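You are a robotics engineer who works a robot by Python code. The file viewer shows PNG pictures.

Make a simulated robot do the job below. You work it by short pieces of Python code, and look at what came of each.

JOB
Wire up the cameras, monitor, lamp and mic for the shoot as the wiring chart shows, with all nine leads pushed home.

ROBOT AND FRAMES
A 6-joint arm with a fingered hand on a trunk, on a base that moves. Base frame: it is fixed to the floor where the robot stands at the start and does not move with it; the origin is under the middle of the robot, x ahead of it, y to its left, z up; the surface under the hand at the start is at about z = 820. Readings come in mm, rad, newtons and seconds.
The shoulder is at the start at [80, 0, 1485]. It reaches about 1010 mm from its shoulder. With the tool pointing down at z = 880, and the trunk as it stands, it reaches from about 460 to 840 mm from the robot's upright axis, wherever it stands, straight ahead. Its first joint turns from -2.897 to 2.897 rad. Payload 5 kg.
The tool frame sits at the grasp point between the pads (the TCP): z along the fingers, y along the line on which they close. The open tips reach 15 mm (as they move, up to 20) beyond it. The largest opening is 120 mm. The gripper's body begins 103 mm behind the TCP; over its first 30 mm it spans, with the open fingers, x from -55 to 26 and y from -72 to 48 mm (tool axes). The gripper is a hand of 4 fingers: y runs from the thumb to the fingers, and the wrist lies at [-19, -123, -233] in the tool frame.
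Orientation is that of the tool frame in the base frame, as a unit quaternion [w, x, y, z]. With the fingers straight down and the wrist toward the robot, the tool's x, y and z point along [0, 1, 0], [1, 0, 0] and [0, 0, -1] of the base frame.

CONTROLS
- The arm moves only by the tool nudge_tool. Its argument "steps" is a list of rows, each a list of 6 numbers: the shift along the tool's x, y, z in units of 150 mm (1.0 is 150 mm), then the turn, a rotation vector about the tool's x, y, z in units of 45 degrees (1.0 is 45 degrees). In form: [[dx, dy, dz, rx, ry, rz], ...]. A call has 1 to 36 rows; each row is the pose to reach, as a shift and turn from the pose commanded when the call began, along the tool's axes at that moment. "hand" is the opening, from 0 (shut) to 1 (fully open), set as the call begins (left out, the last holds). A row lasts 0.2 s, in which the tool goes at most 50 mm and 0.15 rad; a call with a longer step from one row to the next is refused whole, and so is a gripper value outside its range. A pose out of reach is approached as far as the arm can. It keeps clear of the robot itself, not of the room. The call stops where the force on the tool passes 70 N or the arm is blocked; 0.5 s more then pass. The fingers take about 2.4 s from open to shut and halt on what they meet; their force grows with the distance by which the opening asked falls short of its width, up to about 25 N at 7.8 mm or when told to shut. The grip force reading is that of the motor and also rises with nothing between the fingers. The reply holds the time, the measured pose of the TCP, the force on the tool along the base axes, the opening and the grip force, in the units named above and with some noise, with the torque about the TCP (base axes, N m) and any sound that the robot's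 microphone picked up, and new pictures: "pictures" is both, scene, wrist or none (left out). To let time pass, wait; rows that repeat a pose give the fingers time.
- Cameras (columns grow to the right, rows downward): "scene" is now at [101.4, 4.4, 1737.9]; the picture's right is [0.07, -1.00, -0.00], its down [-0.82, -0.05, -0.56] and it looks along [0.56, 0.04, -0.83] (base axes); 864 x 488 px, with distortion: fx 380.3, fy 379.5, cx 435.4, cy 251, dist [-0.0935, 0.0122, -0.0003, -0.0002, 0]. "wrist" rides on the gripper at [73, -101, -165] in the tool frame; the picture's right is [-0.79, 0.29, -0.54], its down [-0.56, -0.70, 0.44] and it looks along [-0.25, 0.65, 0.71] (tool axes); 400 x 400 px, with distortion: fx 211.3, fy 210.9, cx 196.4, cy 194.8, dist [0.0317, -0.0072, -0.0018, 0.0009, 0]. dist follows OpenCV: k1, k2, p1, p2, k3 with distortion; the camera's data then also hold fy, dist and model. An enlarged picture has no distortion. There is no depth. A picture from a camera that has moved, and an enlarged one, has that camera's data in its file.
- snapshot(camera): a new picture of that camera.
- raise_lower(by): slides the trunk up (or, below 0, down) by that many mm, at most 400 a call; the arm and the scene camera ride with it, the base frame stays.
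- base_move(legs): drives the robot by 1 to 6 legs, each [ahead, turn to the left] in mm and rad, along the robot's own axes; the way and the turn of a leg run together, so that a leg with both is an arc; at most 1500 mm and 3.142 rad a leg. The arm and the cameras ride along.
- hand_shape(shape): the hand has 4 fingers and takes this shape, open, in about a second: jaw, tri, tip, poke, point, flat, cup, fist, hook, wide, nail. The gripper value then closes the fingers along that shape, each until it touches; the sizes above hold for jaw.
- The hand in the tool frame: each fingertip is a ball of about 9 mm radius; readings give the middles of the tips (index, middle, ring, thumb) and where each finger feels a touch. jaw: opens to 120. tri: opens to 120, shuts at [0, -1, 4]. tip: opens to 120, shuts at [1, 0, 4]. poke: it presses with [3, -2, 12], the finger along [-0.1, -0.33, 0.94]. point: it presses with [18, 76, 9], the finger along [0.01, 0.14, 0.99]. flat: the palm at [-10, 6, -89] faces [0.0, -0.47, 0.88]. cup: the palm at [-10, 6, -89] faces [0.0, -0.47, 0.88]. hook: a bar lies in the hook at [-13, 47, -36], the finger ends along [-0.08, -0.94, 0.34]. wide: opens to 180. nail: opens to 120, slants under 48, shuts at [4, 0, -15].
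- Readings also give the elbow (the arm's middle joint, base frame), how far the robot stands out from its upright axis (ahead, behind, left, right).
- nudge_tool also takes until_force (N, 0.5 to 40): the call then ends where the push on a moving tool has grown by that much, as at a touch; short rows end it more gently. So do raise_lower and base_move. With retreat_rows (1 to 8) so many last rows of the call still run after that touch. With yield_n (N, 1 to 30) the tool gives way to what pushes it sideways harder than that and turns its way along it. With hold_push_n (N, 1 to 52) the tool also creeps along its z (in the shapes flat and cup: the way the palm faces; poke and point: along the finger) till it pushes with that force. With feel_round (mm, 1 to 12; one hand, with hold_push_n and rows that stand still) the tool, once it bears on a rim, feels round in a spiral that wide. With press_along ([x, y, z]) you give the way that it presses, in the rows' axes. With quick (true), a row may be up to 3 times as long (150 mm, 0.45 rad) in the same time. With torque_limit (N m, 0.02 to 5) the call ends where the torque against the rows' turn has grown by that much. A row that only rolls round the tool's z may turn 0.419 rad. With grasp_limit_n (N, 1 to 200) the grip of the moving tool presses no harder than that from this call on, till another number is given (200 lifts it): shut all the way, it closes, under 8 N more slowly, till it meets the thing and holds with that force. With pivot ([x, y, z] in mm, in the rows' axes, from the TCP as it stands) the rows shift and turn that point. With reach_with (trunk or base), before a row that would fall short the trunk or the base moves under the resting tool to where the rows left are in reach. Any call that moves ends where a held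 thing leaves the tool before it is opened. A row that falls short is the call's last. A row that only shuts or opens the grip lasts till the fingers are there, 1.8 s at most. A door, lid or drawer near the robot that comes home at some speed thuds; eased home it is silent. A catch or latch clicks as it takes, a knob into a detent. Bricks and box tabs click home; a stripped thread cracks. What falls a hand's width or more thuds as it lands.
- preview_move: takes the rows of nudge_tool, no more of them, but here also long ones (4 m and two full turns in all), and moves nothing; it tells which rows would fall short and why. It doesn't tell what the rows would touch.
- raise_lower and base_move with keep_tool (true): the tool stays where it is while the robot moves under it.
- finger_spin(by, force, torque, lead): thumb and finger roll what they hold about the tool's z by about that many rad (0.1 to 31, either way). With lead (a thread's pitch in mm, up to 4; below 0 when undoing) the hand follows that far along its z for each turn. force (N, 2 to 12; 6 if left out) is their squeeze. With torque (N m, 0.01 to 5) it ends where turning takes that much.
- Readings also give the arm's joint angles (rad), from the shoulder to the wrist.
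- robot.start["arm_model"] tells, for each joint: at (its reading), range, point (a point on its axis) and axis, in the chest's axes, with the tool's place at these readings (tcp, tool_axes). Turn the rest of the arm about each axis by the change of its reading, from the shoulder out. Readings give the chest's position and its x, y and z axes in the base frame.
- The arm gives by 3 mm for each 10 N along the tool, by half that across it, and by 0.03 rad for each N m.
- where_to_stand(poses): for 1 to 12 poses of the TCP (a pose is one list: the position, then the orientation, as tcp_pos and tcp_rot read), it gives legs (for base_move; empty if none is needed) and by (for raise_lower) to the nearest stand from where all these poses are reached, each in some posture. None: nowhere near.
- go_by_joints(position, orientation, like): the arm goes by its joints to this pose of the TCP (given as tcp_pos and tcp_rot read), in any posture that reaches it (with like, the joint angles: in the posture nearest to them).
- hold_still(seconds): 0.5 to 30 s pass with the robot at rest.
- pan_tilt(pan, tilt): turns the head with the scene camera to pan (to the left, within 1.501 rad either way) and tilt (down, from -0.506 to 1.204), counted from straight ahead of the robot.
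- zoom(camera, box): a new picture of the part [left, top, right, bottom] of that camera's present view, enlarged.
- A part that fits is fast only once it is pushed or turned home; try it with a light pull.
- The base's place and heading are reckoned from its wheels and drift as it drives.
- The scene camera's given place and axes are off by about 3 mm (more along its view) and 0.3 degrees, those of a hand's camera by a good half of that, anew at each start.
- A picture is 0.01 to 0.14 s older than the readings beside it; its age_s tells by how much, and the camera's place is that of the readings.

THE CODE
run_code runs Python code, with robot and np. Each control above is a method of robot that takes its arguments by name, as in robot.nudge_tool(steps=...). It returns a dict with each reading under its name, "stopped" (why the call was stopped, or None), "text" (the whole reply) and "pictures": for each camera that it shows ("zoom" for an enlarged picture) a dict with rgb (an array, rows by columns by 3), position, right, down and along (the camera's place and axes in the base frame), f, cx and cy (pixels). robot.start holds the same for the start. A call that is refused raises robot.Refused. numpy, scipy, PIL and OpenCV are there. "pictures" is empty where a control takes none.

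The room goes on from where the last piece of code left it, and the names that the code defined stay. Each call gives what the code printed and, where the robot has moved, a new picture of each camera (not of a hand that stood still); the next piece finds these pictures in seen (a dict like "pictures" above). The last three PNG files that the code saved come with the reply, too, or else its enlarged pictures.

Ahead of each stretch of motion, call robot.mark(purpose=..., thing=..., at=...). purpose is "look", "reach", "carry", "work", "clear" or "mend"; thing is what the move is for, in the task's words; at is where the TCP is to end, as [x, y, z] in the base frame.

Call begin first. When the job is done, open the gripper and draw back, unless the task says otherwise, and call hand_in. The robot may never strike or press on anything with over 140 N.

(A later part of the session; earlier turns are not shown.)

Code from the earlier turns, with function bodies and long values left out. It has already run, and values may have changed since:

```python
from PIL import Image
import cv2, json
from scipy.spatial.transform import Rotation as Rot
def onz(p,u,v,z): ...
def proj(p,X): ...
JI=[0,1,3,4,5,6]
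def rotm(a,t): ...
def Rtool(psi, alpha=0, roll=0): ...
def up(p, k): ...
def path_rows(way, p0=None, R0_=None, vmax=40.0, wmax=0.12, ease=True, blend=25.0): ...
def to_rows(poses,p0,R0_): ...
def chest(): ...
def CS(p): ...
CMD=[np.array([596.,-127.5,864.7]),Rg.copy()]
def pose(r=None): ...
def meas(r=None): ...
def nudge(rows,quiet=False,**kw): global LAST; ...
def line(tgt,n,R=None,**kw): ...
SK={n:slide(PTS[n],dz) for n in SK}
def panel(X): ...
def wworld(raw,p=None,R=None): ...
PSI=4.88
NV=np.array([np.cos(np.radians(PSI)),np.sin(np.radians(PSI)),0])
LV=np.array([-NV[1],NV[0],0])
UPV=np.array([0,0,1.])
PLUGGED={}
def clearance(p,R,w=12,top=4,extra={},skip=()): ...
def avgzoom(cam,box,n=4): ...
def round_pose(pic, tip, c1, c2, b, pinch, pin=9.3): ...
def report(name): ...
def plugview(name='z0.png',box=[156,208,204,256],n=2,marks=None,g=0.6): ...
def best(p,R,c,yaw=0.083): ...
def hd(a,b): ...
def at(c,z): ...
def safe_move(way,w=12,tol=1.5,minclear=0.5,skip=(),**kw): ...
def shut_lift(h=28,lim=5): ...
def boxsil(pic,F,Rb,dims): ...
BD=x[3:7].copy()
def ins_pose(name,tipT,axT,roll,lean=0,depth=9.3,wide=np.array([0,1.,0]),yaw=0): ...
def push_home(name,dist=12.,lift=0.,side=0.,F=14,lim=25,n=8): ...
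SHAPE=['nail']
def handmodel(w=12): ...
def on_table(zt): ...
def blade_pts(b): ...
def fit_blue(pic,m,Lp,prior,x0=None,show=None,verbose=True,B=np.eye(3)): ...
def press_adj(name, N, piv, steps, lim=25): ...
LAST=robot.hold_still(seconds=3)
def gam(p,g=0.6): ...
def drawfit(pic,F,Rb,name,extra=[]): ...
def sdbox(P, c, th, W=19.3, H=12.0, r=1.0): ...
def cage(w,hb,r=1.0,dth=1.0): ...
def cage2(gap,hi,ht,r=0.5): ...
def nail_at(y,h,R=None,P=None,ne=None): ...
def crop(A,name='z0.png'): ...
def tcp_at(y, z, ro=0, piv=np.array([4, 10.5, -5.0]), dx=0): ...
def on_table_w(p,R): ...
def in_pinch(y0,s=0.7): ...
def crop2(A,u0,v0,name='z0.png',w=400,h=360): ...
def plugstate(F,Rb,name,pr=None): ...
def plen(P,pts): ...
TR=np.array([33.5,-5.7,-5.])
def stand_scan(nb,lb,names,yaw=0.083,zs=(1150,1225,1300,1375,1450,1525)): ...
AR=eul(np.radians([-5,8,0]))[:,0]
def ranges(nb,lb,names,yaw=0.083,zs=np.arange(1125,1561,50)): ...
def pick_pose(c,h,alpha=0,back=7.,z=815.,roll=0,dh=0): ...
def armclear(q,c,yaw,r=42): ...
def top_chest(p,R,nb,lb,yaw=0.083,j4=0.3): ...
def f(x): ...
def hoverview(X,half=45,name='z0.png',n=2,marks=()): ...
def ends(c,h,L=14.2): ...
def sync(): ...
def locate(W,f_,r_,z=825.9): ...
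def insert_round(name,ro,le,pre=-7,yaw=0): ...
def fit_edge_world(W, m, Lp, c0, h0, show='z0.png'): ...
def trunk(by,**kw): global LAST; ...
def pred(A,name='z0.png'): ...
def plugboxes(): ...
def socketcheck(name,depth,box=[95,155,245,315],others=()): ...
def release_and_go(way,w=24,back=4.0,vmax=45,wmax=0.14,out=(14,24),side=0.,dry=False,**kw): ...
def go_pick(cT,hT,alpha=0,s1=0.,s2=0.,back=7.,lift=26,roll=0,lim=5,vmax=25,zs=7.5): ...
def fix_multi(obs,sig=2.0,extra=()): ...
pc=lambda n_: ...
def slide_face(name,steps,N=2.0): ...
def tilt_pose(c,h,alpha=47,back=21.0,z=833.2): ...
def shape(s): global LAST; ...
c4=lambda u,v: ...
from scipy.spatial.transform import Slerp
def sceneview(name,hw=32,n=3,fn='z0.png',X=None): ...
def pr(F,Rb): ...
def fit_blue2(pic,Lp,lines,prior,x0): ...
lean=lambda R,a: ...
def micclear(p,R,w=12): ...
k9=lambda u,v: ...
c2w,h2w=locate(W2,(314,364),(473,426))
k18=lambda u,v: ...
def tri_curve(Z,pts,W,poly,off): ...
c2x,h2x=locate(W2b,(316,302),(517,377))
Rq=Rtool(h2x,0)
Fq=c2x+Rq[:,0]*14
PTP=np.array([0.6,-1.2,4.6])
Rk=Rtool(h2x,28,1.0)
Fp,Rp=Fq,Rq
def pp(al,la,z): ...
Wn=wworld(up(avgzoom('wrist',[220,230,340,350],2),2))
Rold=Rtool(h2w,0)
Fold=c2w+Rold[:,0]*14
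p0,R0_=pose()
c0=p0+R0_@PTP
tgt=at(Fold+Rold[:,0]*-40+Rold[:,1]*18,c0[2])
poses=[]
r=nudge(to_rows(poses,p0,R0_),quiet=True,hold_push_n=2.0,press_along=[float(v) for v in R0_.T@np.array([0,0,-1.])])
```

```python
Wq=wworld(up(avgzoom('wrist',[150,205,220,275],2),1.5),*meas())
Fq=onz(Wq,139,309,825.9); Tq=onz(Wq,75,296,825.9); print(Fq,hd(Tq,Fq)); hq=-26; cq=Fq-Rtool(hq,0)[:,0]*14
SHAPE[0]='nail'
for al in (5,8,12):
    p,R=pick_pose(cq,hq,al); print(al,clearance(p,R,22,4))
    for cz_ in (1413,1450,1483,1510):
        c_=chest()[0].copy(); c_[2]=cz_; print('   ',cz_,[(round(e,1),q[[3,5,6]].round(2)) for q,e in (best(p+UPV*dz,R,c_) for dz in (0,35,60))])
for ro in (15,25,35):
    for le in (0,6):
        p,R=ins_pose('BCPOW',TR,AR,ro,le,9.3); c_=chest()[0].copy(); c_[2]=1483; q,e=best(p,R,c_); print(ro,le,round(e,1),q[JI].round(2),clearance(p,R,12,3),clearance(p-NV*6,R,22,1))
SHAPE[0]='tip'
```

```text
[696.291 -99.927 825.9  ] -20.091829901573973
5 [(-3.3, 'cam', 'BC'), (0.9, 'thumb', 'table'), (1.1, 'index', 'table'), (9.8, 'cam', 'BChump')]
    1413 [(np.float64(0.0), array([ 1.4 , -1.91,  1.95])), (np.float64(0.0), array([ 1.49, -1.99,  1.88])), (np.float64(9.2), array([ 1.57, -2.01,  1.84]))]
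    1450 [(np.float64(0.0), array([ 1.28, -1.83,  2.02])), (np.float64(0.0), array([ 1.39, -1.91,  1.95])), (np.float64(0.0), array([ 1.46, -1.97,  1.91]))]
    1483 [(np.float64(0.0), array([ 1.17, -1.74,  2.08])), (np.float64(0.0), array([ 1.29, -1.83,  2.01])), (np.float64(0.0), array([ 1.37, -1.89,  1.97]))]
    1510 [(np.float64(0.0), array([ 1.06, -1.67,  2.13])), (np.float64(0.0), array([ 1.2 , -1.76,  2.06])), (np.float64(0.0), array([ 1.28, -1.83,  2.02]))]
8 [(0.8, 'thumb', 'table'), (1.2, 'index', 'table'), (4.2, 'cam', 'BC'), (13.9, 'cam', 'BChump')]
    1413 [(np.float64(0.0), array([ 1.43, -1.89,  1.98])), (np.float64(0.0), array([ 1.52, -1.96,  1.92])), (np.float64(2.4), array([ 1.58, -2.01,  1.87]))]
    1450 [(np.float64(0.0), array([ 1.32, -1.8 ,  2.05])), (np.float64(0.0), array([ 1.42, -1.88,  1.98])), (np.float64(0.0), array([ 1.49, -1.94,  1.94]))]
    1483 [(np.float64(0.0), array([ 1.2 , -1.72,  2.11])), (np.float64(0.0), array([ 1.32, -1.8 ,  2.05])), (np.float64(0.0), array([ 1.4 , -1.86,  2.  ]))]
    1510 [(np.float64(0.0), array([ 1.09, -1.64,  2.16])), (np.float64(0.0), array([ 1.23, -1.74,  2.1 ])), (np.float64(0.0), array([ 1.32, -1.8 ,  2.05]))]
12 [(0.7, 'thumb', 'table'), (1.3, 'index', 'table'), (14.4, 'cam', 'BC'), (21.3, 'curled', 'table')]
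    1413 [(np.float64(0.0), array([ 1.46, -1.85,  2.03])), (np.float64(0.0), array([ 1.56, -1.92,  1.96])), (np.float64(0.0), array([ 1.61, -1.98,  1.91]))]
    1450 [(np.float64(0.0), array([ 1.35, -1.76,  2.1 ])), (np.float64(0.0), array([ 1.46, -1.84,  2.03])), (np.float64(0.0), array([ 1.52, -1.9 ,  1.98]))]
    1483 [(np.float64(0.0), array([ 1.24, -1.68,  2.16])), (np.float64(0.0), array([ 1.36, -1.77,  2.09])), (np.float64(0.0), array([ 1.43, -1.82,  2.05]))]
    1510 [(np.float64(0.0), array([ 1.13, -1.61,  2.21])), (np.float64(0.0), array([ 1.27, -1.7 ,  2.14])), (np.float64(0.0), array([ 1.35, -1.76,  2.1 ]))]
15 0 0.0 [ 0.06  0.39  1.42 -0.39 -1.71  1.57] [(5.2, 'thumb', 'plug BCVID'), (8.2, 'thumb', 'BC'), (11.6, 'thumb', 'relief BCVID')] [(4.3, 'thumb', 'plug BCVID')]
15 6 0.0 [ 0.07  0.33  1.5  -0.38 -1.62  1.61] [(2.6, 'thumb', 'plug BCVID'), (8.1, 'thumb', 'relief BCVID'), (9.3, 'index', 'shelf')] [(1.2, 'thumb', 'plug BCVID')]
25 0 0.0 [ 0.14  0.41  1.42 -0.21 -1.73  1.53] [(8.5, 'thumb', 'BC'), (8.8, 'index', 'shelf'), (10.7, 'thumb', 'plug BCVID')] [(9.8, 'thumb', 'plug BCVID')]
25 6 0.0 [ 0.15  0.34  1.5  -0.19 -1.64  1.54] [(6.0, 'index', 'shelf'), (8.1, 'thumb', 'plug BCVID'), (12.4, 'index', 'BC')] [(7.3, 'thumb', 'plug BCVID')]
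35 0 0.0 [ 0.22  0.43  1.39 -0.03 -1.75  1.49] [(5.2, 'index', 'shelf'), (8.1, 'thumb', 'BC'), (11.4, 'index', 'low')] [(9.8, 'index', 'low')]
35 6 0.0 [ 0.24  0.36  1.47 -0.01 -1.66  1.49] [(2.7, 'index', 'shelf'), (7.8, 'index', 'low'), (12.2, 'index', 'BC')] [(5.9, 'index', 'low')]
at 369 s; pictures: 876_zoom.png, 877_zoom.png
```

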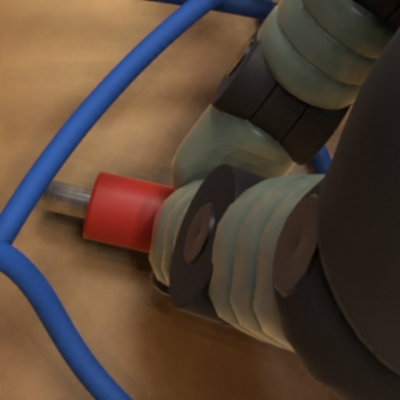

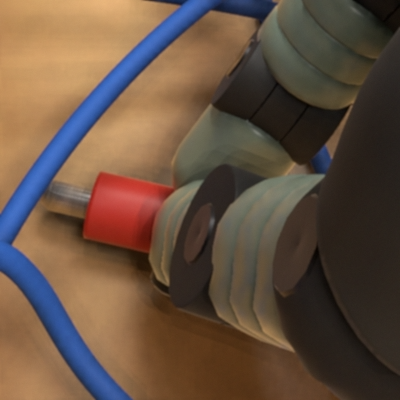

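```python
ph,Rh=pick_pose(cq,hq,14); ph=ph+UPV*62+Rh[:,1]*8
p0,R0_=pose()
robot.mark(purpose='reach',thing='red lead plug for black camera POWER',at=[float(v) for v in pick_pose(cq,hq,12)[0]])
r=safe_move([(p0+UPV*14,R0_),(ph,Rh)],w=22,vmax=22,blend=8.,hand=22/120,quiet=True,minclear=-5)
sync(); shape('nail')
W2=hoverview(cq,half=55,marks=ends(cq,hq),name='z1.png')
```

```text
ik err 0.0 q end [ 0.01  0.24  1.65 -0.73 -1.95  1.92] clear (17.9, 'index', 'table')
sync preview [672.4 -98.3 875.2] meas [672.  -98.7 875.3] dR [-0.05 -0.04  0.11]
nail 111.2 [[0.8, 64.9, 4.3], [-10.9, -3.8, -55.8], [-33.2, -8.2, -65.2], [1.0, -69.1, 2.9]]
mark [259.6 339. ]
mark [315.3 364.3]
mark [483.6 440.7]
mark [536.4 464.6]
at 371 s; pictures: scene, wrist, z1.png
```

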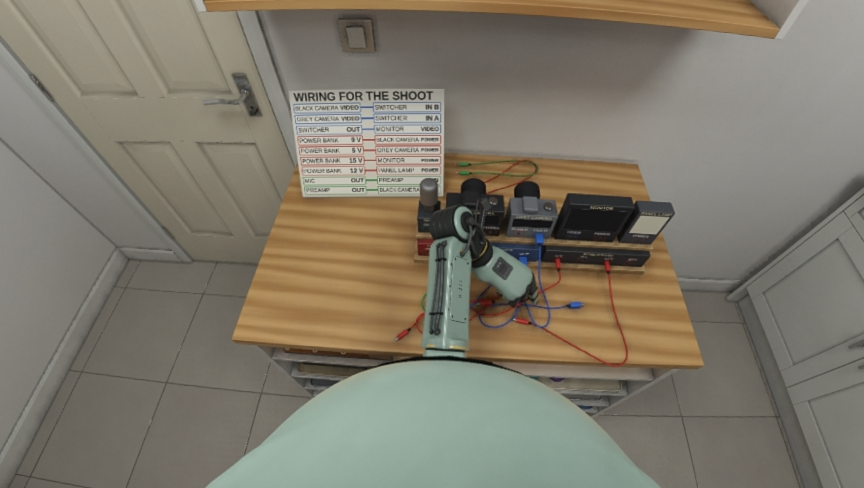

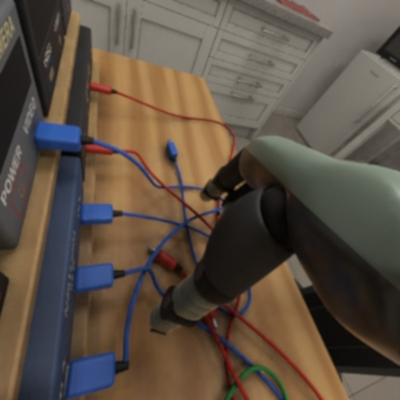

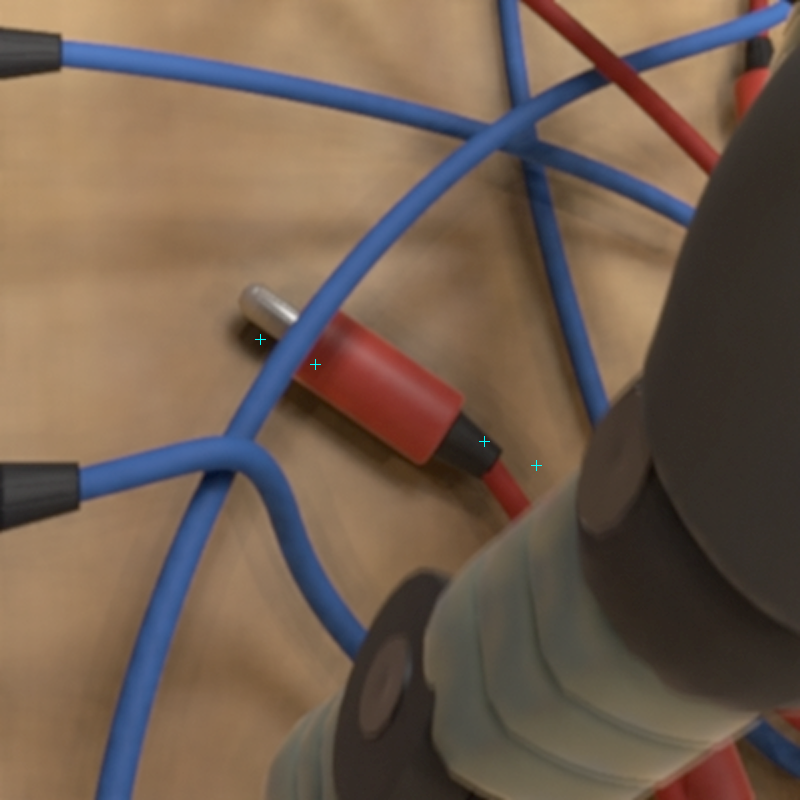

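```python
c2w,h2w=locate(W2,(298,328),(443,428)); Rp=Rtool(h2w,0); Fp=c2w+Rp[:,0]*14
def tri2(Wa_,pts,Wb_,poly):
    poly=np.array(poly,float); out=[]
    for uv in pts:
        b=None
        for z in np.arange(820,870,0.25):
            X=onz(Wa_,*uv,z); w=proj(Wb_,X); A=poly[:-1];B=poly[1:];t=np.clip(((w-A)*(B-A)).sum(1)/((B-A)**2).sum(1),0,1); dd=np.linalg.norm(A+(B-A)*t[:,None]-w,axis=1).min()
            if b is None or dd<b[0]: b=(dd,X)
        out.append(b)
    return out
for dd,X in tri2(W2,[(250,455),(280,505),(300,560),(330,615),(360,650)],Wq,[(0,378),(25,390),(60,440),(100,510),(150,570),(175,598),(230,650)]): print('SWB',round(dd,1),np.r_[(Rp.T@(X-Fp))[:2],X[2]].round(1))
for uv in [(300,560),(330,615),(360,650)]:
    print([ (Rp.T@(onz(W2,*uv,z)-Fp))[:2].round(0) for z in (822,830,840)])
for uv,z in [((170,590),854),((240,430),854),((310,320),853),((400,220),852),((500,130),846)]:
    print('SWA',(Rp.T@(onz(W2,*uv,z)-Fp))[:2].round(0))
for uv in [(545,220),(570,320),(598,410)]: print('blueC',(Rp.T@(onz(W2,*uv,822)-Fp))[:2].round(0))
SHAPE[0]='nail'
for al,dh in ((12,0),(12,5),(15,0),(15,4)):
    p,R=pick_pose(c2w,h2w,al,dh=dh); print(al,dh,clearance(p,R,22,3)[2])
```

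```text
[688.1 -97.7 825.9] [-82.3 -81.5 825.9] hd -36.4 len 27.0
SWB 0.1 [ -6.3 -23.9 838.2]
SWB 0.1 [-13.6 -28.7 843. ]
SWB 0.1 [-20.  -29.4 831.5]
SWB 3.6 [-28.1 -29.7 820. ]
SWB 3.3 [-34.3 -31.2 820. ]
[array([-20., -27.]), array([-20., -29.]), array([-20., -32.])]
[array([-28., -30.]), array([-28., -33.]), array([-27., -35.])]
[array([-34., -32.]), array([-34., -34.]), array([-33., -37.])]
SWA [ -8. -48.]
SWA [ -4. -27.]
SWA [ -3. -10.]
SWA [-5. 11.]
SWA [-9. 37.]
blueC [-24.  43.]
blueC [-36.  29.]
blueC [-48.  19.]
12 0 (1.3, 'index', 'table')
12 5 (2.9, 'cam', 'BC')
15 0 (4.3, 'cam', 'BC')
15 4 (9.0, 'cam', 'BC')
at 371 s; pictures: none, as the robot has not moved
```

```python
pk,Rk=pick_pose(c2w,h2w+4,15,8)
r=line(pk+UPV*48+Rk[:,1]*4,9,R=Rk,hand=22/120,quiet=True); print(r['width'],r['fingertips'][0],r['fingertips'][3])
if r['width']<32:
    go_pick(c2w,h2w+4,alpha=15,s1=-4,s2=0,back=8,lift=0)
    r=shut_lift(8)
    P=plugview('z0.png',box=[152,204,212,264])
```

```text
25.5 [3.9, 19.8, -15.5] [2.0, -22.8, -16.9]
near None [-0.2, -0.6, 0.0] None
down z 816.0 [0.4, -1.1, 3.0] None stopped in row 5: th
shut: w 4.5 ff 5.1 touch [[4.9, 3.4, -12.7], None, None, [2.9, -8.0, -13.7]] z 814.8
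lift: w 3.7 ff 5.1 touch [[3.9, 3.0, -12.8], None, None, [2.0, -7.6, -13.2]] tips [4.6, 10.0, -14.6] [2.5, -15.3, -16.3] stop None
at 381 s; pictures: scene, wrist, z0.png
```

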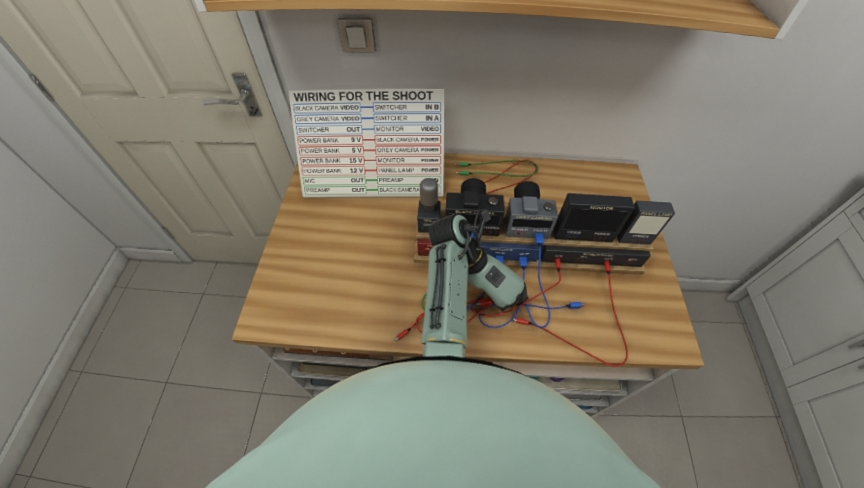

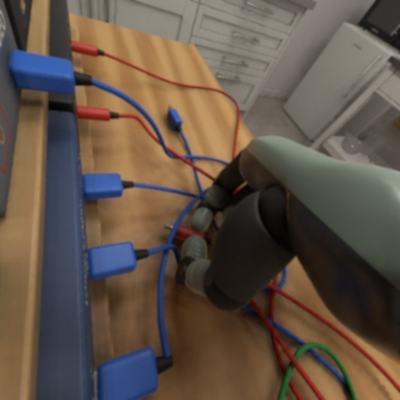

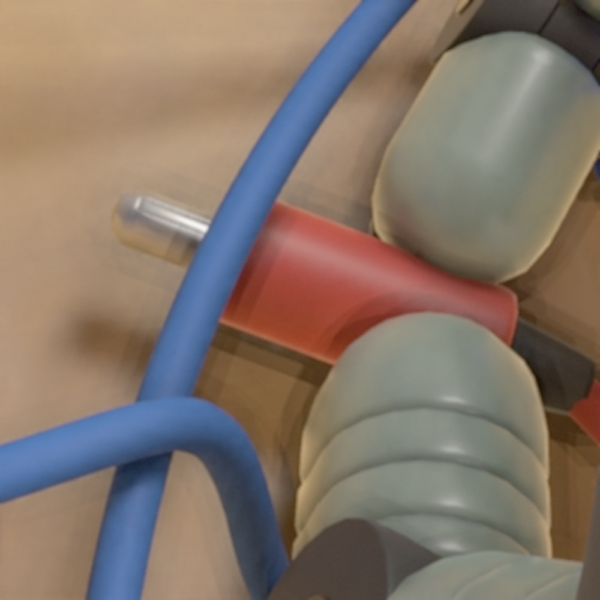

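```python
axT=np.array([np.cos(np.radians(13)),-0.04,np.sin(np.radians(13))]); axT/=np.linalg.norm(axT); tipT=np.array([3.6,-2.4,-11.])+axT*30.5
for ro in (20,25,30,35):
    p,R=ins_pose('BCPOW',tipT,axT,ro,0,9.3); q,e=best(p,R,chest()[0]); print(ro,round(e,1),q[JI].round(2),clearance(p,R,12,3),clearance(p-NV*5,R,22,1))
p1,R1=ins_pose('BCPOW',tipT,axT,28,0,-15); p0,R0_=pose(); sl=Slerp([0,1],Rot.from_matrix([R0_,R1]))
pb=p0-Rp[:,0]*27+UPV*7
way=[(pb,R0_),(pb+UPV*42,sl(0.2).as_matrix()),(p1-NV*32+UPV*2-LV*8,sl(0.85).as_matrix()),(p1,R1)]
for p,R in path_rows(way,vmax=30,blend=12.):
    t_=p+R@tipT; print(panel(t_).round(0),(Rp.T@(t_-Fp))[:2].round(0),clearance(p,R,12,1))
```

```text
20 0.0 [ 0.11  0.38  1.65 -0.3  -1.82  1.5 ] [(5.8, 'thumb', 'plug BCVID'), (9.3, 'index', 'shelf'), (12.2, 'thumb', 'relief BCVID')] [(5.3, 'thumb', 'plug BCVID')]
25 0.0 [ 0.15  0.39  1.65 -0.21 -1.83  1.5 ] [(7.2, 'index', 'shelf'), (8.5, 'thumb', 'plug BCVID'), (12.3, 'index', 'BC')] [(7.7, 'thumb', 'plug BCVID')]
30 0.0 [ 0.19  0.39  1.63 -0.11 -1.85  1.5 ] [(5.4, 'index', 'shelf'), (11.2, 'thumb', 'plug BCVID'), (12.3, 'index', 'BC')] [(8.8, 'index', 'shelf')]
35 0.0 [ 0.23  0.4   1.62 -0.02 -1.86  1.5 ] [(4.0, 'index', 'shelf'), (10.1, 'index', 'low'), (12.3, 'index', 'BC')] [(7.7, 'index', 'shelf')]
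[-73. -83. 839.] [-6. -6.] [(12.8, 'thumb', 'table')]
[-80. -74. 860.] [-17.  -7.] [(34.2, 'index', 'table')]
[-76. -71. 886.] [-16. -12.] [(58.2, 'thumb', 'relief SWA')]
[-62. -63. 895.] [-11. -27.] [(58.7, 'thumb', 'relief SWB')]
[-49. -56. 905.] [ -6. -42.] [(53.2, 'thumb', 'relief BCVID')]
[-36. -48. 915.] [ -1. -56.] [(44.6, 'thumb', 'relief BCVID')]
[-20. -39. 924.] [  5. -73.] [(37.5, 'thumb', 'relief BCVID')]
[  1. -32. 924.] [ 16. -92.] [(23.8, 'thumb', 'relief BCVID')]
[ 10. -29. 924.] [  21. -101.] [(18.2, 'thumb', 'plug BCVID')]
at 381 s; pictures: none, as the robot has not moved
```

```python
p1,R1=ins_pose('BCPOW',tipT,axT,25,0,-15); sl=Slerp([0,1],Rot.from_matrix([R0_,R1]))
pb=p0-Rp[:,0]*32+UPV*9
way=[(pb,R0_),(pb+UPV*42,sl(0.15).as_matrix()),(p1-NV*32+UPV*2-LV*8,sl(0.85).as_matrix()),(p1,R1)]
robot.mark(purpose='carry',thing='red lead plug to black camera POWER',at=[float(v) for v in p1])
r=safe_move(way,vmax=26,blend=12.,hand=0,grasp_limit_n=16,minclear=4)
sync(); P=plugview('z1.png'); _=sceneview('BCPOW')
```

```text
ik err 0.0 q end [ 0.15  0.33  1.73 -0.21 -1.86  1.49] clear (12.6, 'thumb', 'table')
t 383.1 p [744.3 -37.9 911.4] F [-0.3, 0.2, -0.7] T [0.05, -0.01, -0.02] w 0.9 ff 16.5 stop None
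   tips [12.3, 7.1, -14.7] [2.7, -13.7, -16.1] q [0.157, 0.328, 0.0, 1.73, -0.202, -1.859, 1.482]
   > touch: [[11.4, 1.2, -9.6], -, -, [8.1, -8.9, -8.9]]
   > joints allow a turn about the tool's z of: [0.175, -3.491]
   cmd [744.231 -37.632 912.216] fk [743.541 -38.24  910.696] dR [ 0.088 -0.037  0.182]
sync preview [743.6 -37.8 911. ] meas [743.9 -38.1 911. ] dR [-0.02 -0.11 -0.1 ]
socket px [646.5 365.7] px/mm n,l,z [array([-0.16, -6.37]), array([-8.04, -0.42]), array([ 0.99, -4.86])]
at 383 s; pictures: scene, wrist, z1.png, z0.png
```

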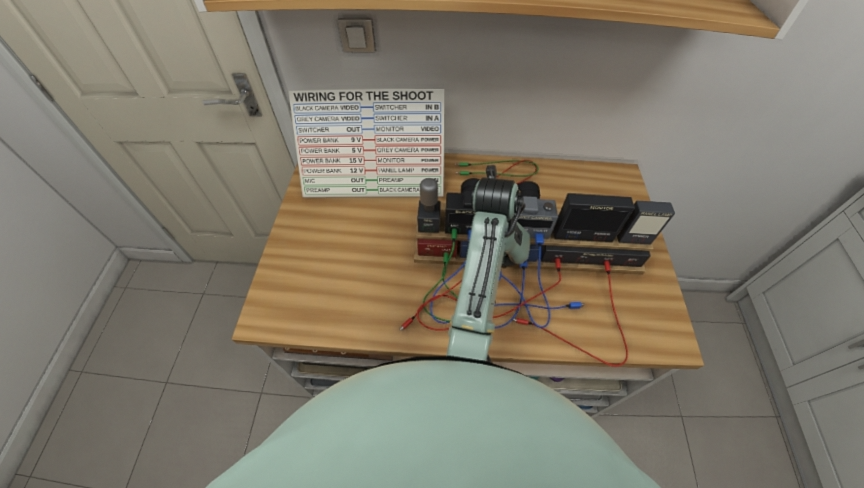

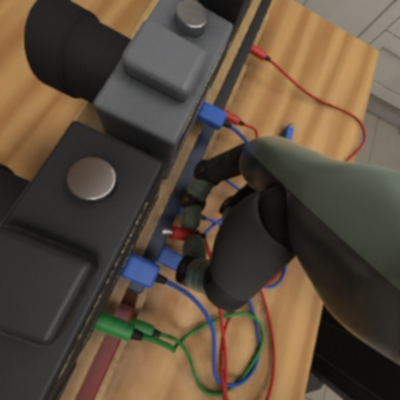

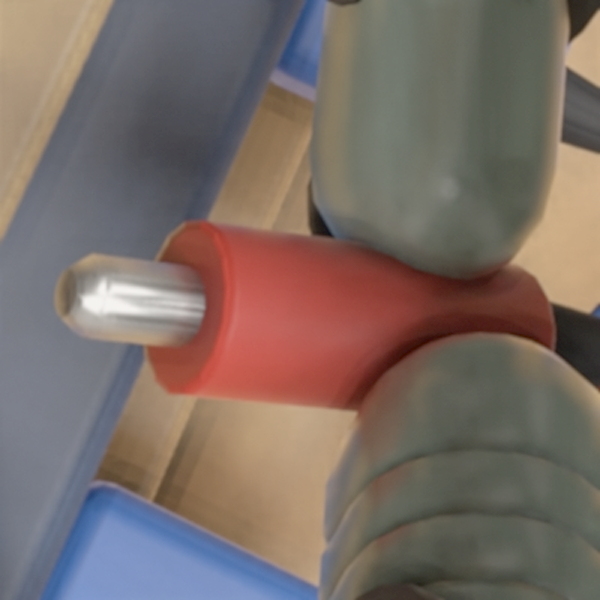

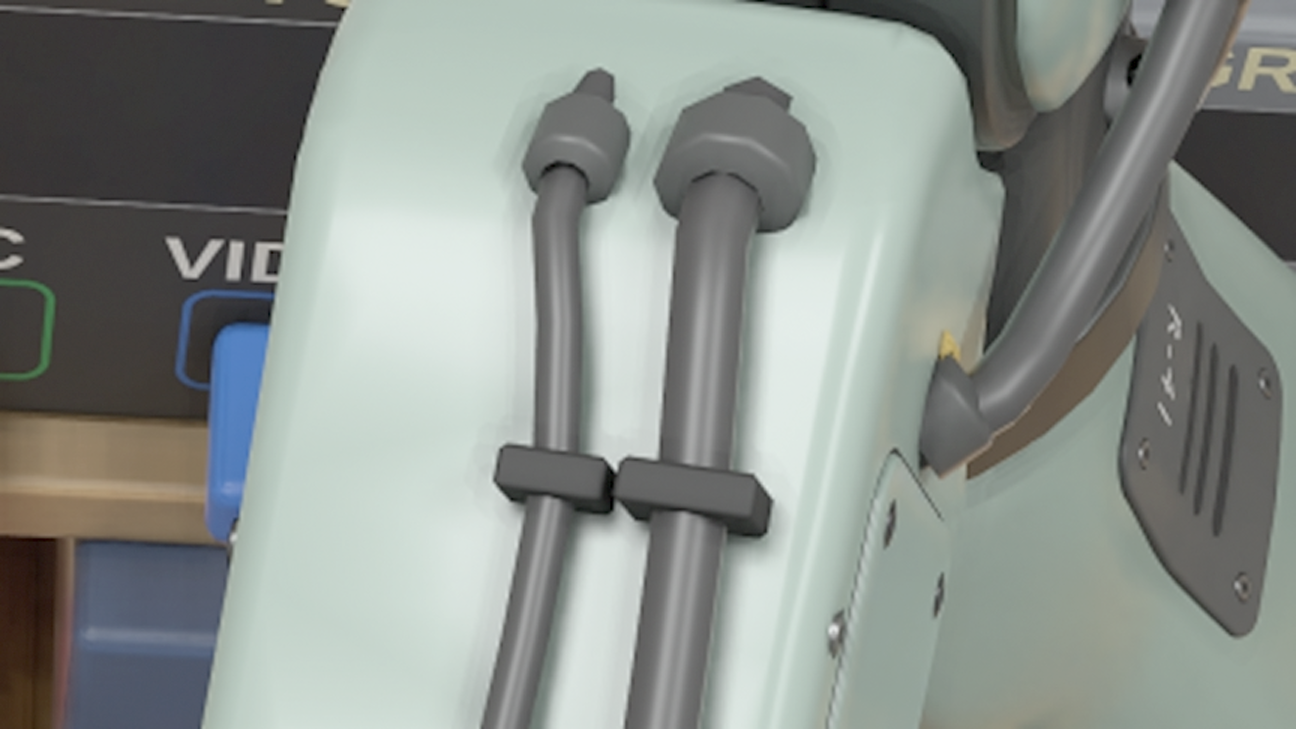

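```python
tp=np.array(LAST['fingertips']); print(tp[0],tp[3],LAST['touch'],LAST['finger_force'])
for zz in (-8.,-10):
    tipT,axT=round_pose(P,(66,296),(203,221),(172,394),41,(8.7,-3.3,zz),9.3)
tipT,axT=round_pose(P,(66,296),(203,221),(172,394),41,(8.7,-3.3,-9),9.3)
report('BCPOW')
for ro in (15,25,35):
  for ya in (0,-5):
    p,R=ins_pose('BCPOW',tipT,axT,ro,0,9.3,yaw=ya); q,e=best(p,R,chest()[0]); print(ro,ya,round(e,1),q[JI].round(2),clearance(p,R,12,3),clearance(p-NV*5,R,22,1))
P2=plugview('z1.png',marks=[tipT,tipT-axT*9.3,tipT-axT*37.3])
Wa=wworld(up(avgzoom('wrist',[115,205,205,295],3),2)); img=gam(Wa,0.55).copy()
for n_ in ('BCVID','SWA'):
    P_,H=boxsil(Wa,SK[n_],Rtool(PSI,0),BD); cv2.polylines(img,[P_[H.vertices].round().astype(np.int32)],True,(255,255,0),1)
u,v=proj(Wa,SK['BCPOW']); cv2.drawMarker(img,(int(round(u)),int(round(v))),(0,255,255),cv2.MARKER_CROSS,11,1); print(u,v)
Image.fromarray(img).save('z0.png')
```

```text
[ 12.3   7.1 -14.7] [  2.7 -13.7 -16.1] [[11.4, 1.2, -9.6], None, None, [8.1, -8.9, -8.9]] 16.5
face [ 25.161 -11.129  -8.761] tip [ 33.505 -15.221  -9.105] yaw -26.1 pitch -2.1 dia 12.13 grip behind face 18.2 miss 0.2 tip px [ 67.779 292.175]
face [ 25.686 -12.142 -10.529] tip [ 34.03  -16.233 -10.873] yaw -26.1 pitch -2.1 dia 11.99 grip behind face 19.1 miss 0.5 tip px [ 66.401 291.999]
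face [ 25.423 -11.635  -9.645] tip [ 33.768 -15.727  -9.989] yaw -26.1 pitch -2.1 dia 12.06 grip behind face 18.7 miss 0.1 tip px [ 67.094 292.087]
   tip rel socket: meas [-15.8   8.2   9.2] cmd [-15.9   8.4   9.2] F panel [-0.3  0.2 -0.7]
15 0 28.5 [ 0.07  0.63  1.18 -0.39 -2.01  1.74] [(-13.4, 'thumb', 'BC'), (0.2, 'thumb', 'BCbtn'), (3.6, 'thumb', 'BChump')] [(-9.0, 'thumb', 'BC')]
15 -5 33.7 [ 0.07  0.66  1.12 -0.36 -2.01  1.83] [(-14.8, 'thumb', 'BC'), (-0.7, 'thumb', 'BCbtn'), (1.7, 'thumb', 'BChump')] [(-10.3, 'thumb', 'BC')]
25 0 32.2 [ 0.14  0.68  1.12 -0.21 -2.01  1.7 ] [(-13.0, 'thumb', 'BC'), (0.3, 'thumb', 'BCbtn'), (11.7, 'thumb', 'plug BCVID')] [(-8.7, 'thumb', 'BC')]
25 -5 35.8 [ 0.15  0.69  1.08 -0.18 -2.01  1.8 ] [(-13.3, 'thumb', 'BC'), (0.6, 'thumb', 'BCbtn'), (10.7, 'thumb', 'plug BCVID')] [(-8.8, 'thumb', 'BC')]
35 0 32.0 [ 0.22  0.75  0.97 -0.03 -2.01  1.66] [(-13.8, 'thumb', 'BC'), (0.9, 'thumb', 'GC'), (2.9, 'thumb', 'BCbtn')] [(-10.1, 'thumb', 'BC')]
35 -5 34.6 [ 0.22  0.74  0.99  0.   -2.01  1.76] [(-12.6, 'thumb', 'BC'), (2.5, 'thumb', 'GC'), (3.9, 'thumb', 'BCbtn')] [(-8.6, 'thumb', 'BC')]
296.92048665579966 98.01528443982193
at 383 s; pictures: z1.png, z0.png
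```

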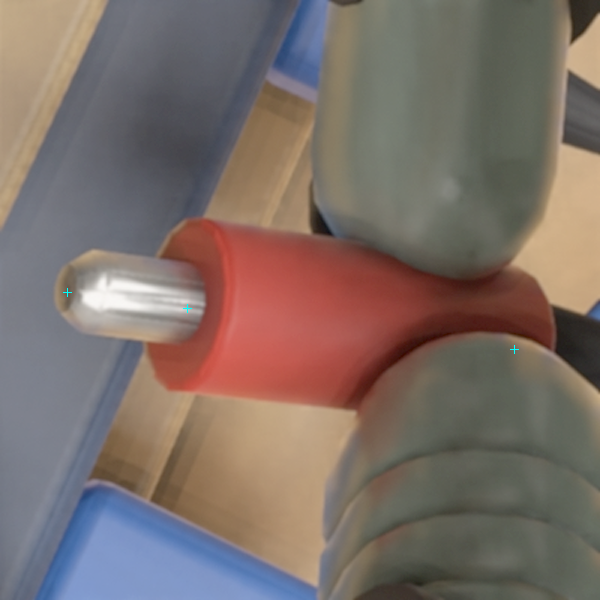

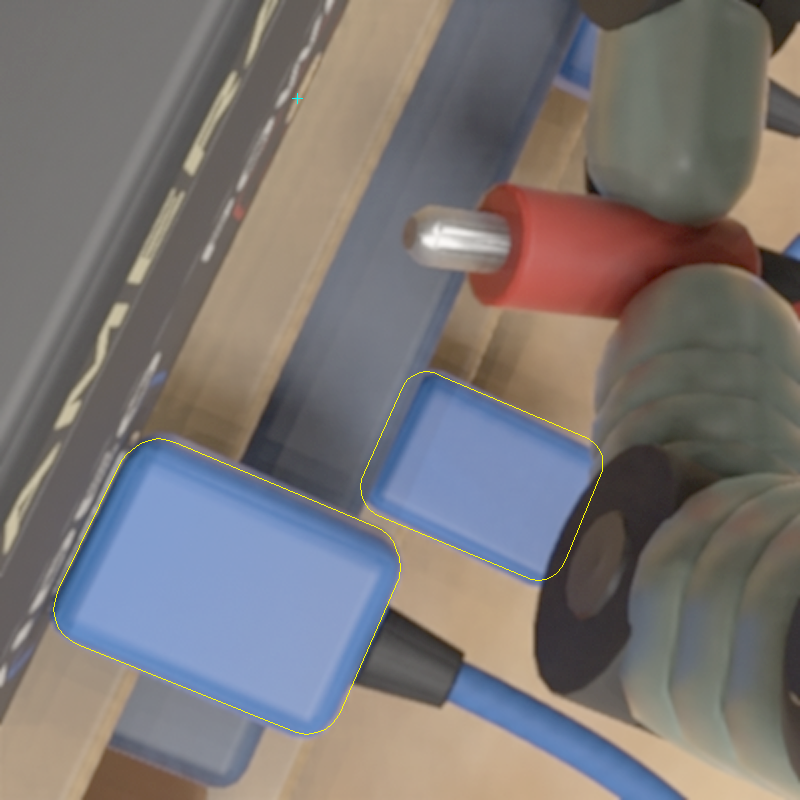

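```python
robot.mark(purpose='mend',thing='ease the grip so the red plug straightens',at=[float(v) for v in CMD[0]])
r=nudge([[0,0,0,0,0,0]]*3,hand=0,grasp_limit_n=6,quiet=True)
print(r['stopped'],'w',r['width'],'ff',r['finger_force'],'touch',r.get('touch'),r['fingertips'][0],r['fingertips'][3])
P=plugview('z1.png')
```

```text
None w 2.1 ff 5.6 touch [[4.7, 2.5, -10.9], None, None, [2.5, -8.1, -11.2]] [6.1, 8.4, -13.7] [3.6, -15.9, -15.9]
at 384 s; pictures: scene, wrist, z1.png
```

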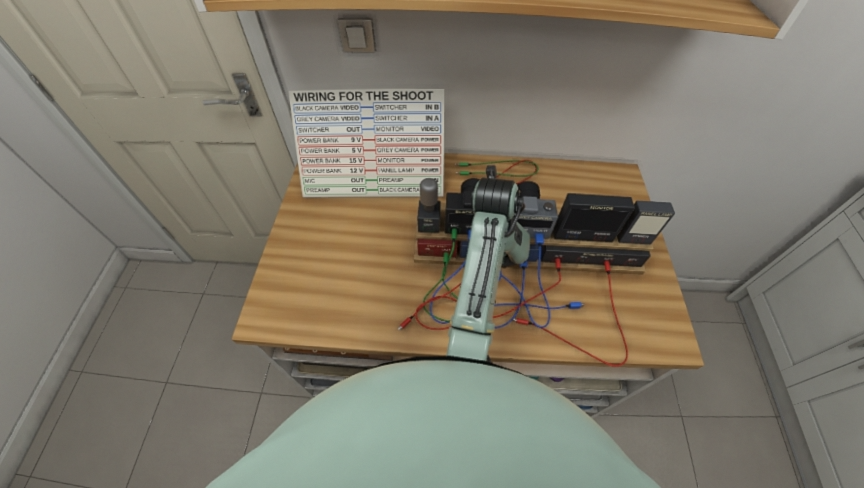

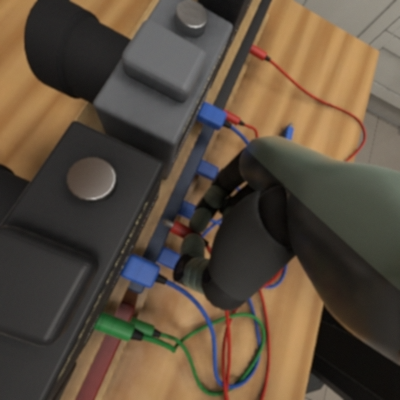

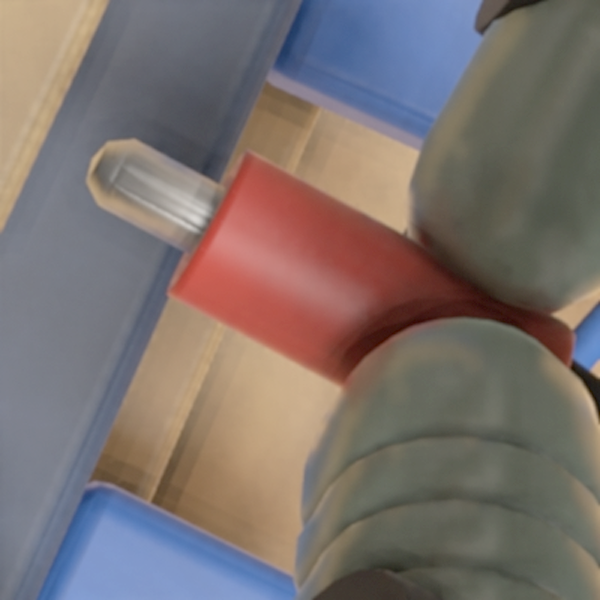

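```python
tipT,axT=round_pose(P,(97,168),(247,154),(172,291),9,(4.5,-3.0,-9.5),9.3)
report('BCPOW')
for ro in (20,25,30):
  for le in (0,3):
    p,R=ins_pose('BCPOW',tipT,axT,ro,le,9.3); q,e=best(p-NV*14,R,chest()[0]); print(ro,le,round(e,1),q[JI].round(2),clearance(p,R,12,3))
P2=plugview('z1.png',marks=[tipT,tipT-axT*9.3,tipT-axT*37.3])
```

```text
face [25.587 -2.903 -6.42 ] tip [34.774 -3.018 -4.984] yaw -0.7 pitch 8.9 dia 11.21 grip behind face 21.3 miss 0.4 tip px [ 95.994 164.344]
   tip rel socket: meas [-14.3  -1.3  -0. ] cmd [-14.2  -1.2  -0.4] F panel [ 0.8  0.4 -0.4]
20 0 0.0 [ 0.11  0.37  1.67 -0.3  -1.87  1.43] [(7.2, 'thumb', 'plug BCVID'), (9.9, 'index', 'shelf'), (12.9, 'index', 'BC')]
20 3 0.0 [ 0.12  0.34  1.7  -0.29 -1.83  1.44] [(5.7, 'thumb', 'plug BCVID'), (8.5, 'index', 'shelf'), (11.7, 'thumb', 'relief BCVID')]
25 0 0.0 [ 0.16  0.38  1.66 -0.2  -1.89  1.42] [(7.7, 'index', 'shelf'), (9.9, 'thumb', 'plug BCVID'), (12.9, 'index', 'BC')]
25 3 0.0 [ 0.16  0.35  1.7  -0.19 -1.84  1.43] [(6.3, 'index', 'shelf'), (8.5, 'thumb', 'plug BCVID'), (12.8, 'index', 'BC')]
30 0 0.0 [ 0.2   0.39  1.65 -0.11 -1.9   1.42] [(5.7, 'index', 'shelf'), (12.6, 'thumb', 'plug BCVID'), (12.9, 'index', 'BC')]
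30 3 0.0 [ 0.2   0.36  1.69 -0.09 -1.85  1.43] [(4.4, 'index', 'shelf'), (11.2, 'thumb', 'plug BCVID'), (12.0, 'index', 'low')]
at 384 s; pictures: z1.png
```

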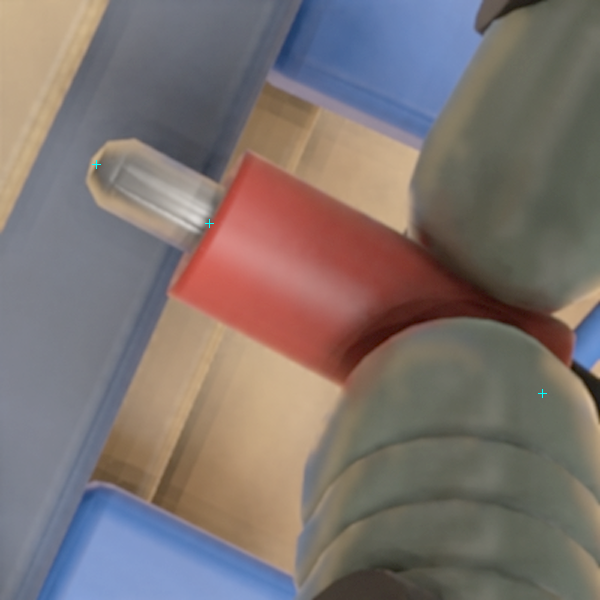

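```python
tipT,axT=round_pose(P,(97,168),(247,154),(172,291),7,(3.5,-2.9,-8.2),9.3)
p1,R1=ins_pose('BCPOW',tipT,axT,24,0,-4); p1=p1+UPV*1.2-LV*0.2
robot.mark(purpose='work',thing='push the red plug into black camera POWER',at=[float(v) for v in p1+NV*13.3])
r=line(p1,2,R=R1,quiet=True); report('BCPOW')
r=line(p1+NV*9,6,until_force=2.5,quiet=True); CMD[1]=R1; print(r['stopped'],r['fingertips'][0],r['fingertips'][3],r['finger_force']); report('BCPOW')
P2=plugview('z1.png',marks=[tipT,tipT-axT*9.3,tipT-axT*37.3])
```

```text
face [25.141 -1.958 -4.883] tip [34.296 -1.95  -3.244] yaw 0.0 pitch 10.2 dia 11.32 grip behind face 21.9 miss 1.1 tip px [ 96.906 164.812]
   tip rel socket: meas [-3.1 -0.9  1.9] cmd [-4.  -0.2  1.2] F panel [-0.5 -0.4 -0.6]
stopped in row 6: the force on the tool changed by as much as was asked; the commanded pose now lies on the row's line, as far along as the tool got [4.8, 8.9, -12.5] [3.6, -14.1, -16.3] 6.3
   tip rel socket: meas [ 2.  -0.1  1.2] cmd [2.1 0.2 1.1] F panel [ 0.4 -0.3  0.2]
at 387 s; pictures: scene, wrist, z1.png
```

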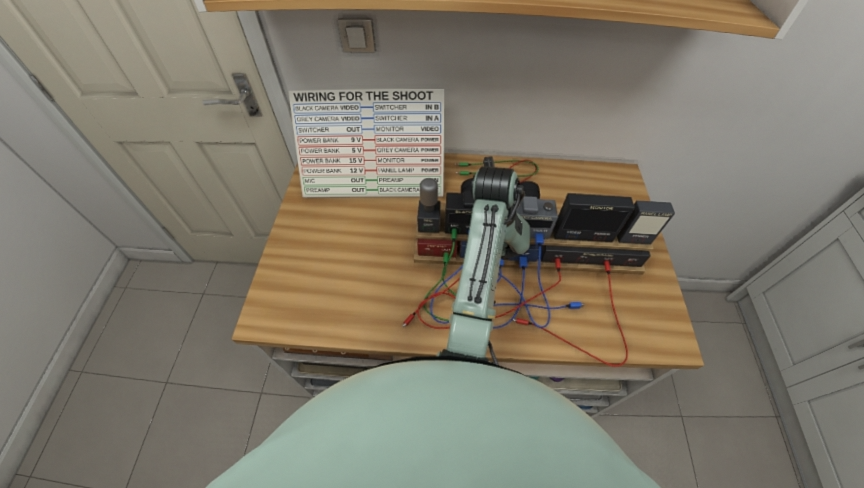

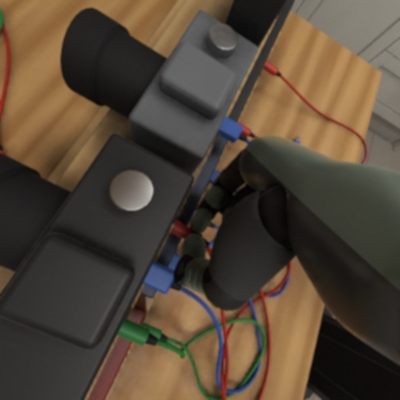

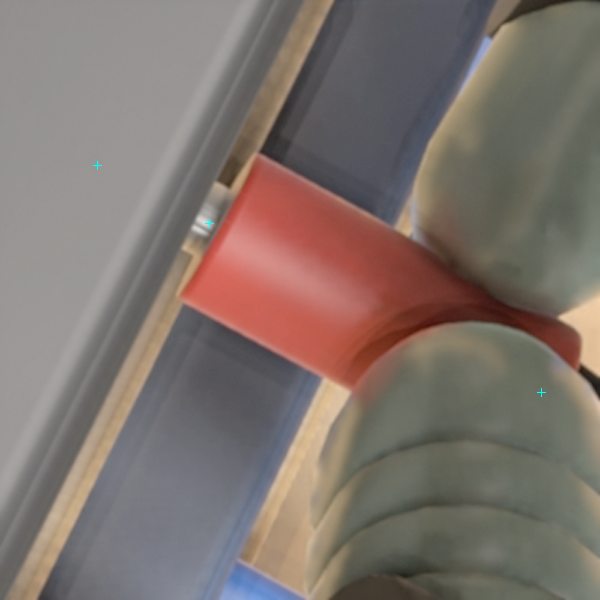

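```python
Wa=wworld(up(avgzoom('wrist',[135,205,225,305],3),2),*meas()); img=gam(Wa,0.55).copy()
for n_ in ('BCVID',):
    P_,H=boxsil(Wa,SK[n_],Rtool(PSI,0),BD); cv2.polylines(img,[P_[H.vertices].round().astype(np.int32)],True,(255,255,0),1)
for dn_,col in ((9.3,(0,255,255)),(7.3,(0,255,0)),(37.3,(0,255,255))):
    pts=np.array([proj(Wa,SK['BCPOW']-NV*dn_+5.9*(LV*np.cos(a)+UPV*np.sin(a))) for a in np.linspace(0,2*np.pi,40)]); cv2.polylines(img,[pts.round().astype(np.int32)],True,col,1)
Image.fromarray(cv2.resize(img[60:760,100:700],None,fx=1.6,fy=1.6,interpolation=cv2.INTER_CUBIC)).save('z0.png')
print(panel(Wa['position']))
```

```text
[  35.433   -6.441 1120.488]
at 387 s; pictures: z0.png
```

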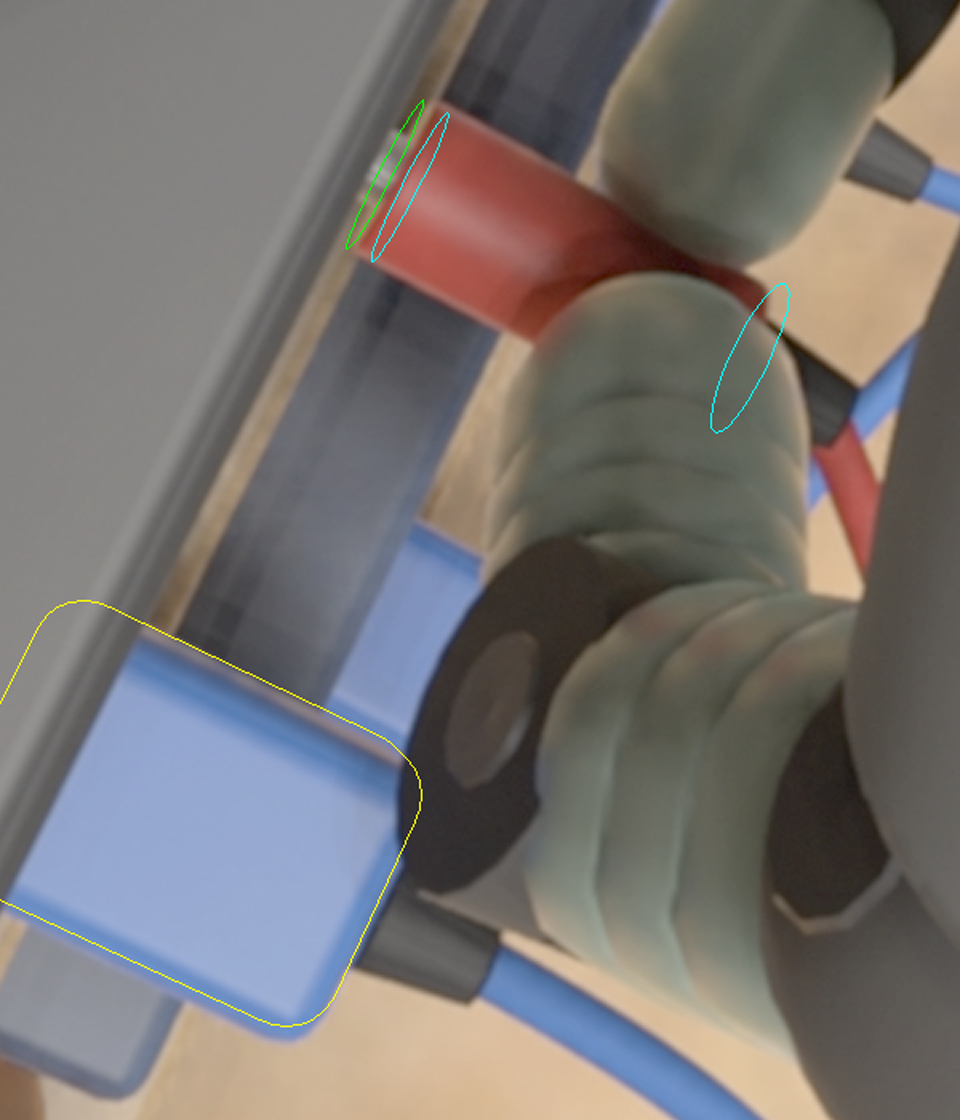

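```python
r=push_home('BCPOW',dist=12,side=0.6,F=12,lim=15); print(r['fingertips'][0],r['fingertips'][3])
P2=plugview('z1.png',marks=[tipT,tipT-axT*9.3,tipT-axT*37.3])
```

```text
push: stop None | heard ['heard: snap'] w 1.6 ff 15.0 touch [[4.5, 2.7, -9.3], None, None, [0.2, -7.3, -10.0]] T [0.07, -0.05, -0.1]
   tip rel socket: meas [10.8 -1.1  0.3] cmd [14.1  0.8  1.1] F panel [-9.6 -2.7 -0.1]
[4.8, 7.9, -14.1] [2.1, -13.7, -16.4]
at 389 s; pictures: scene, wrist, z1.png
```

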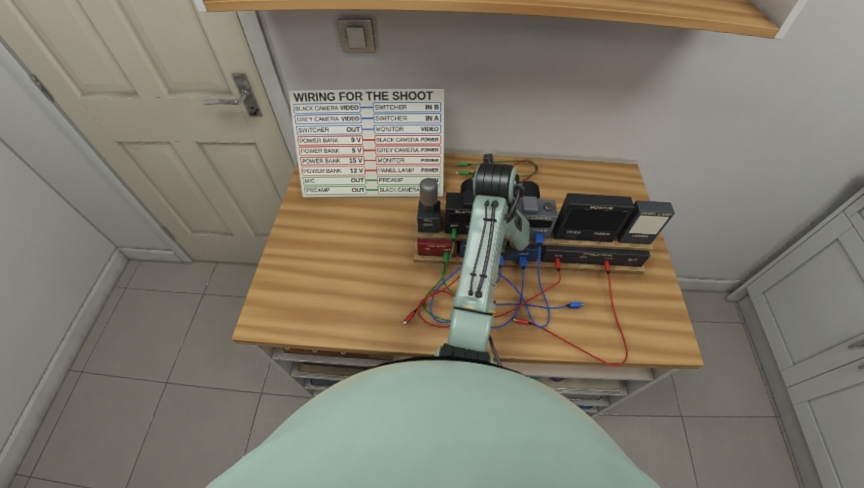

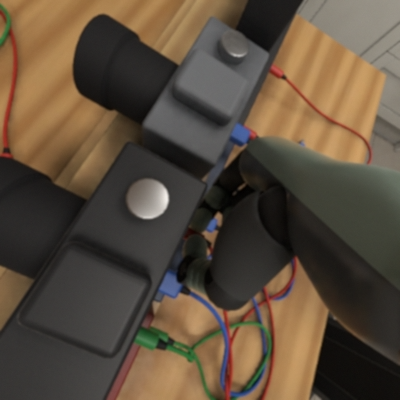

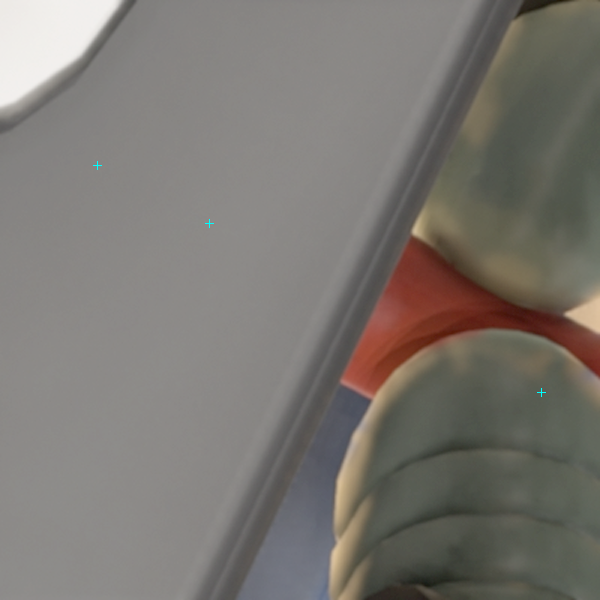

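```python
PLUGGED['BCPOW']='red'
Z2=CS(avgzoom('scene',[385,295,465,340],4)); Image.fromarray(cv2.resize(gam(Z2,0.8),None,fx=1.8,fy=1.8,interpolation=cv2.INTER_CUBIC)).save('z1.png')
```

```text
at 389 s; pictures: z1.png
```

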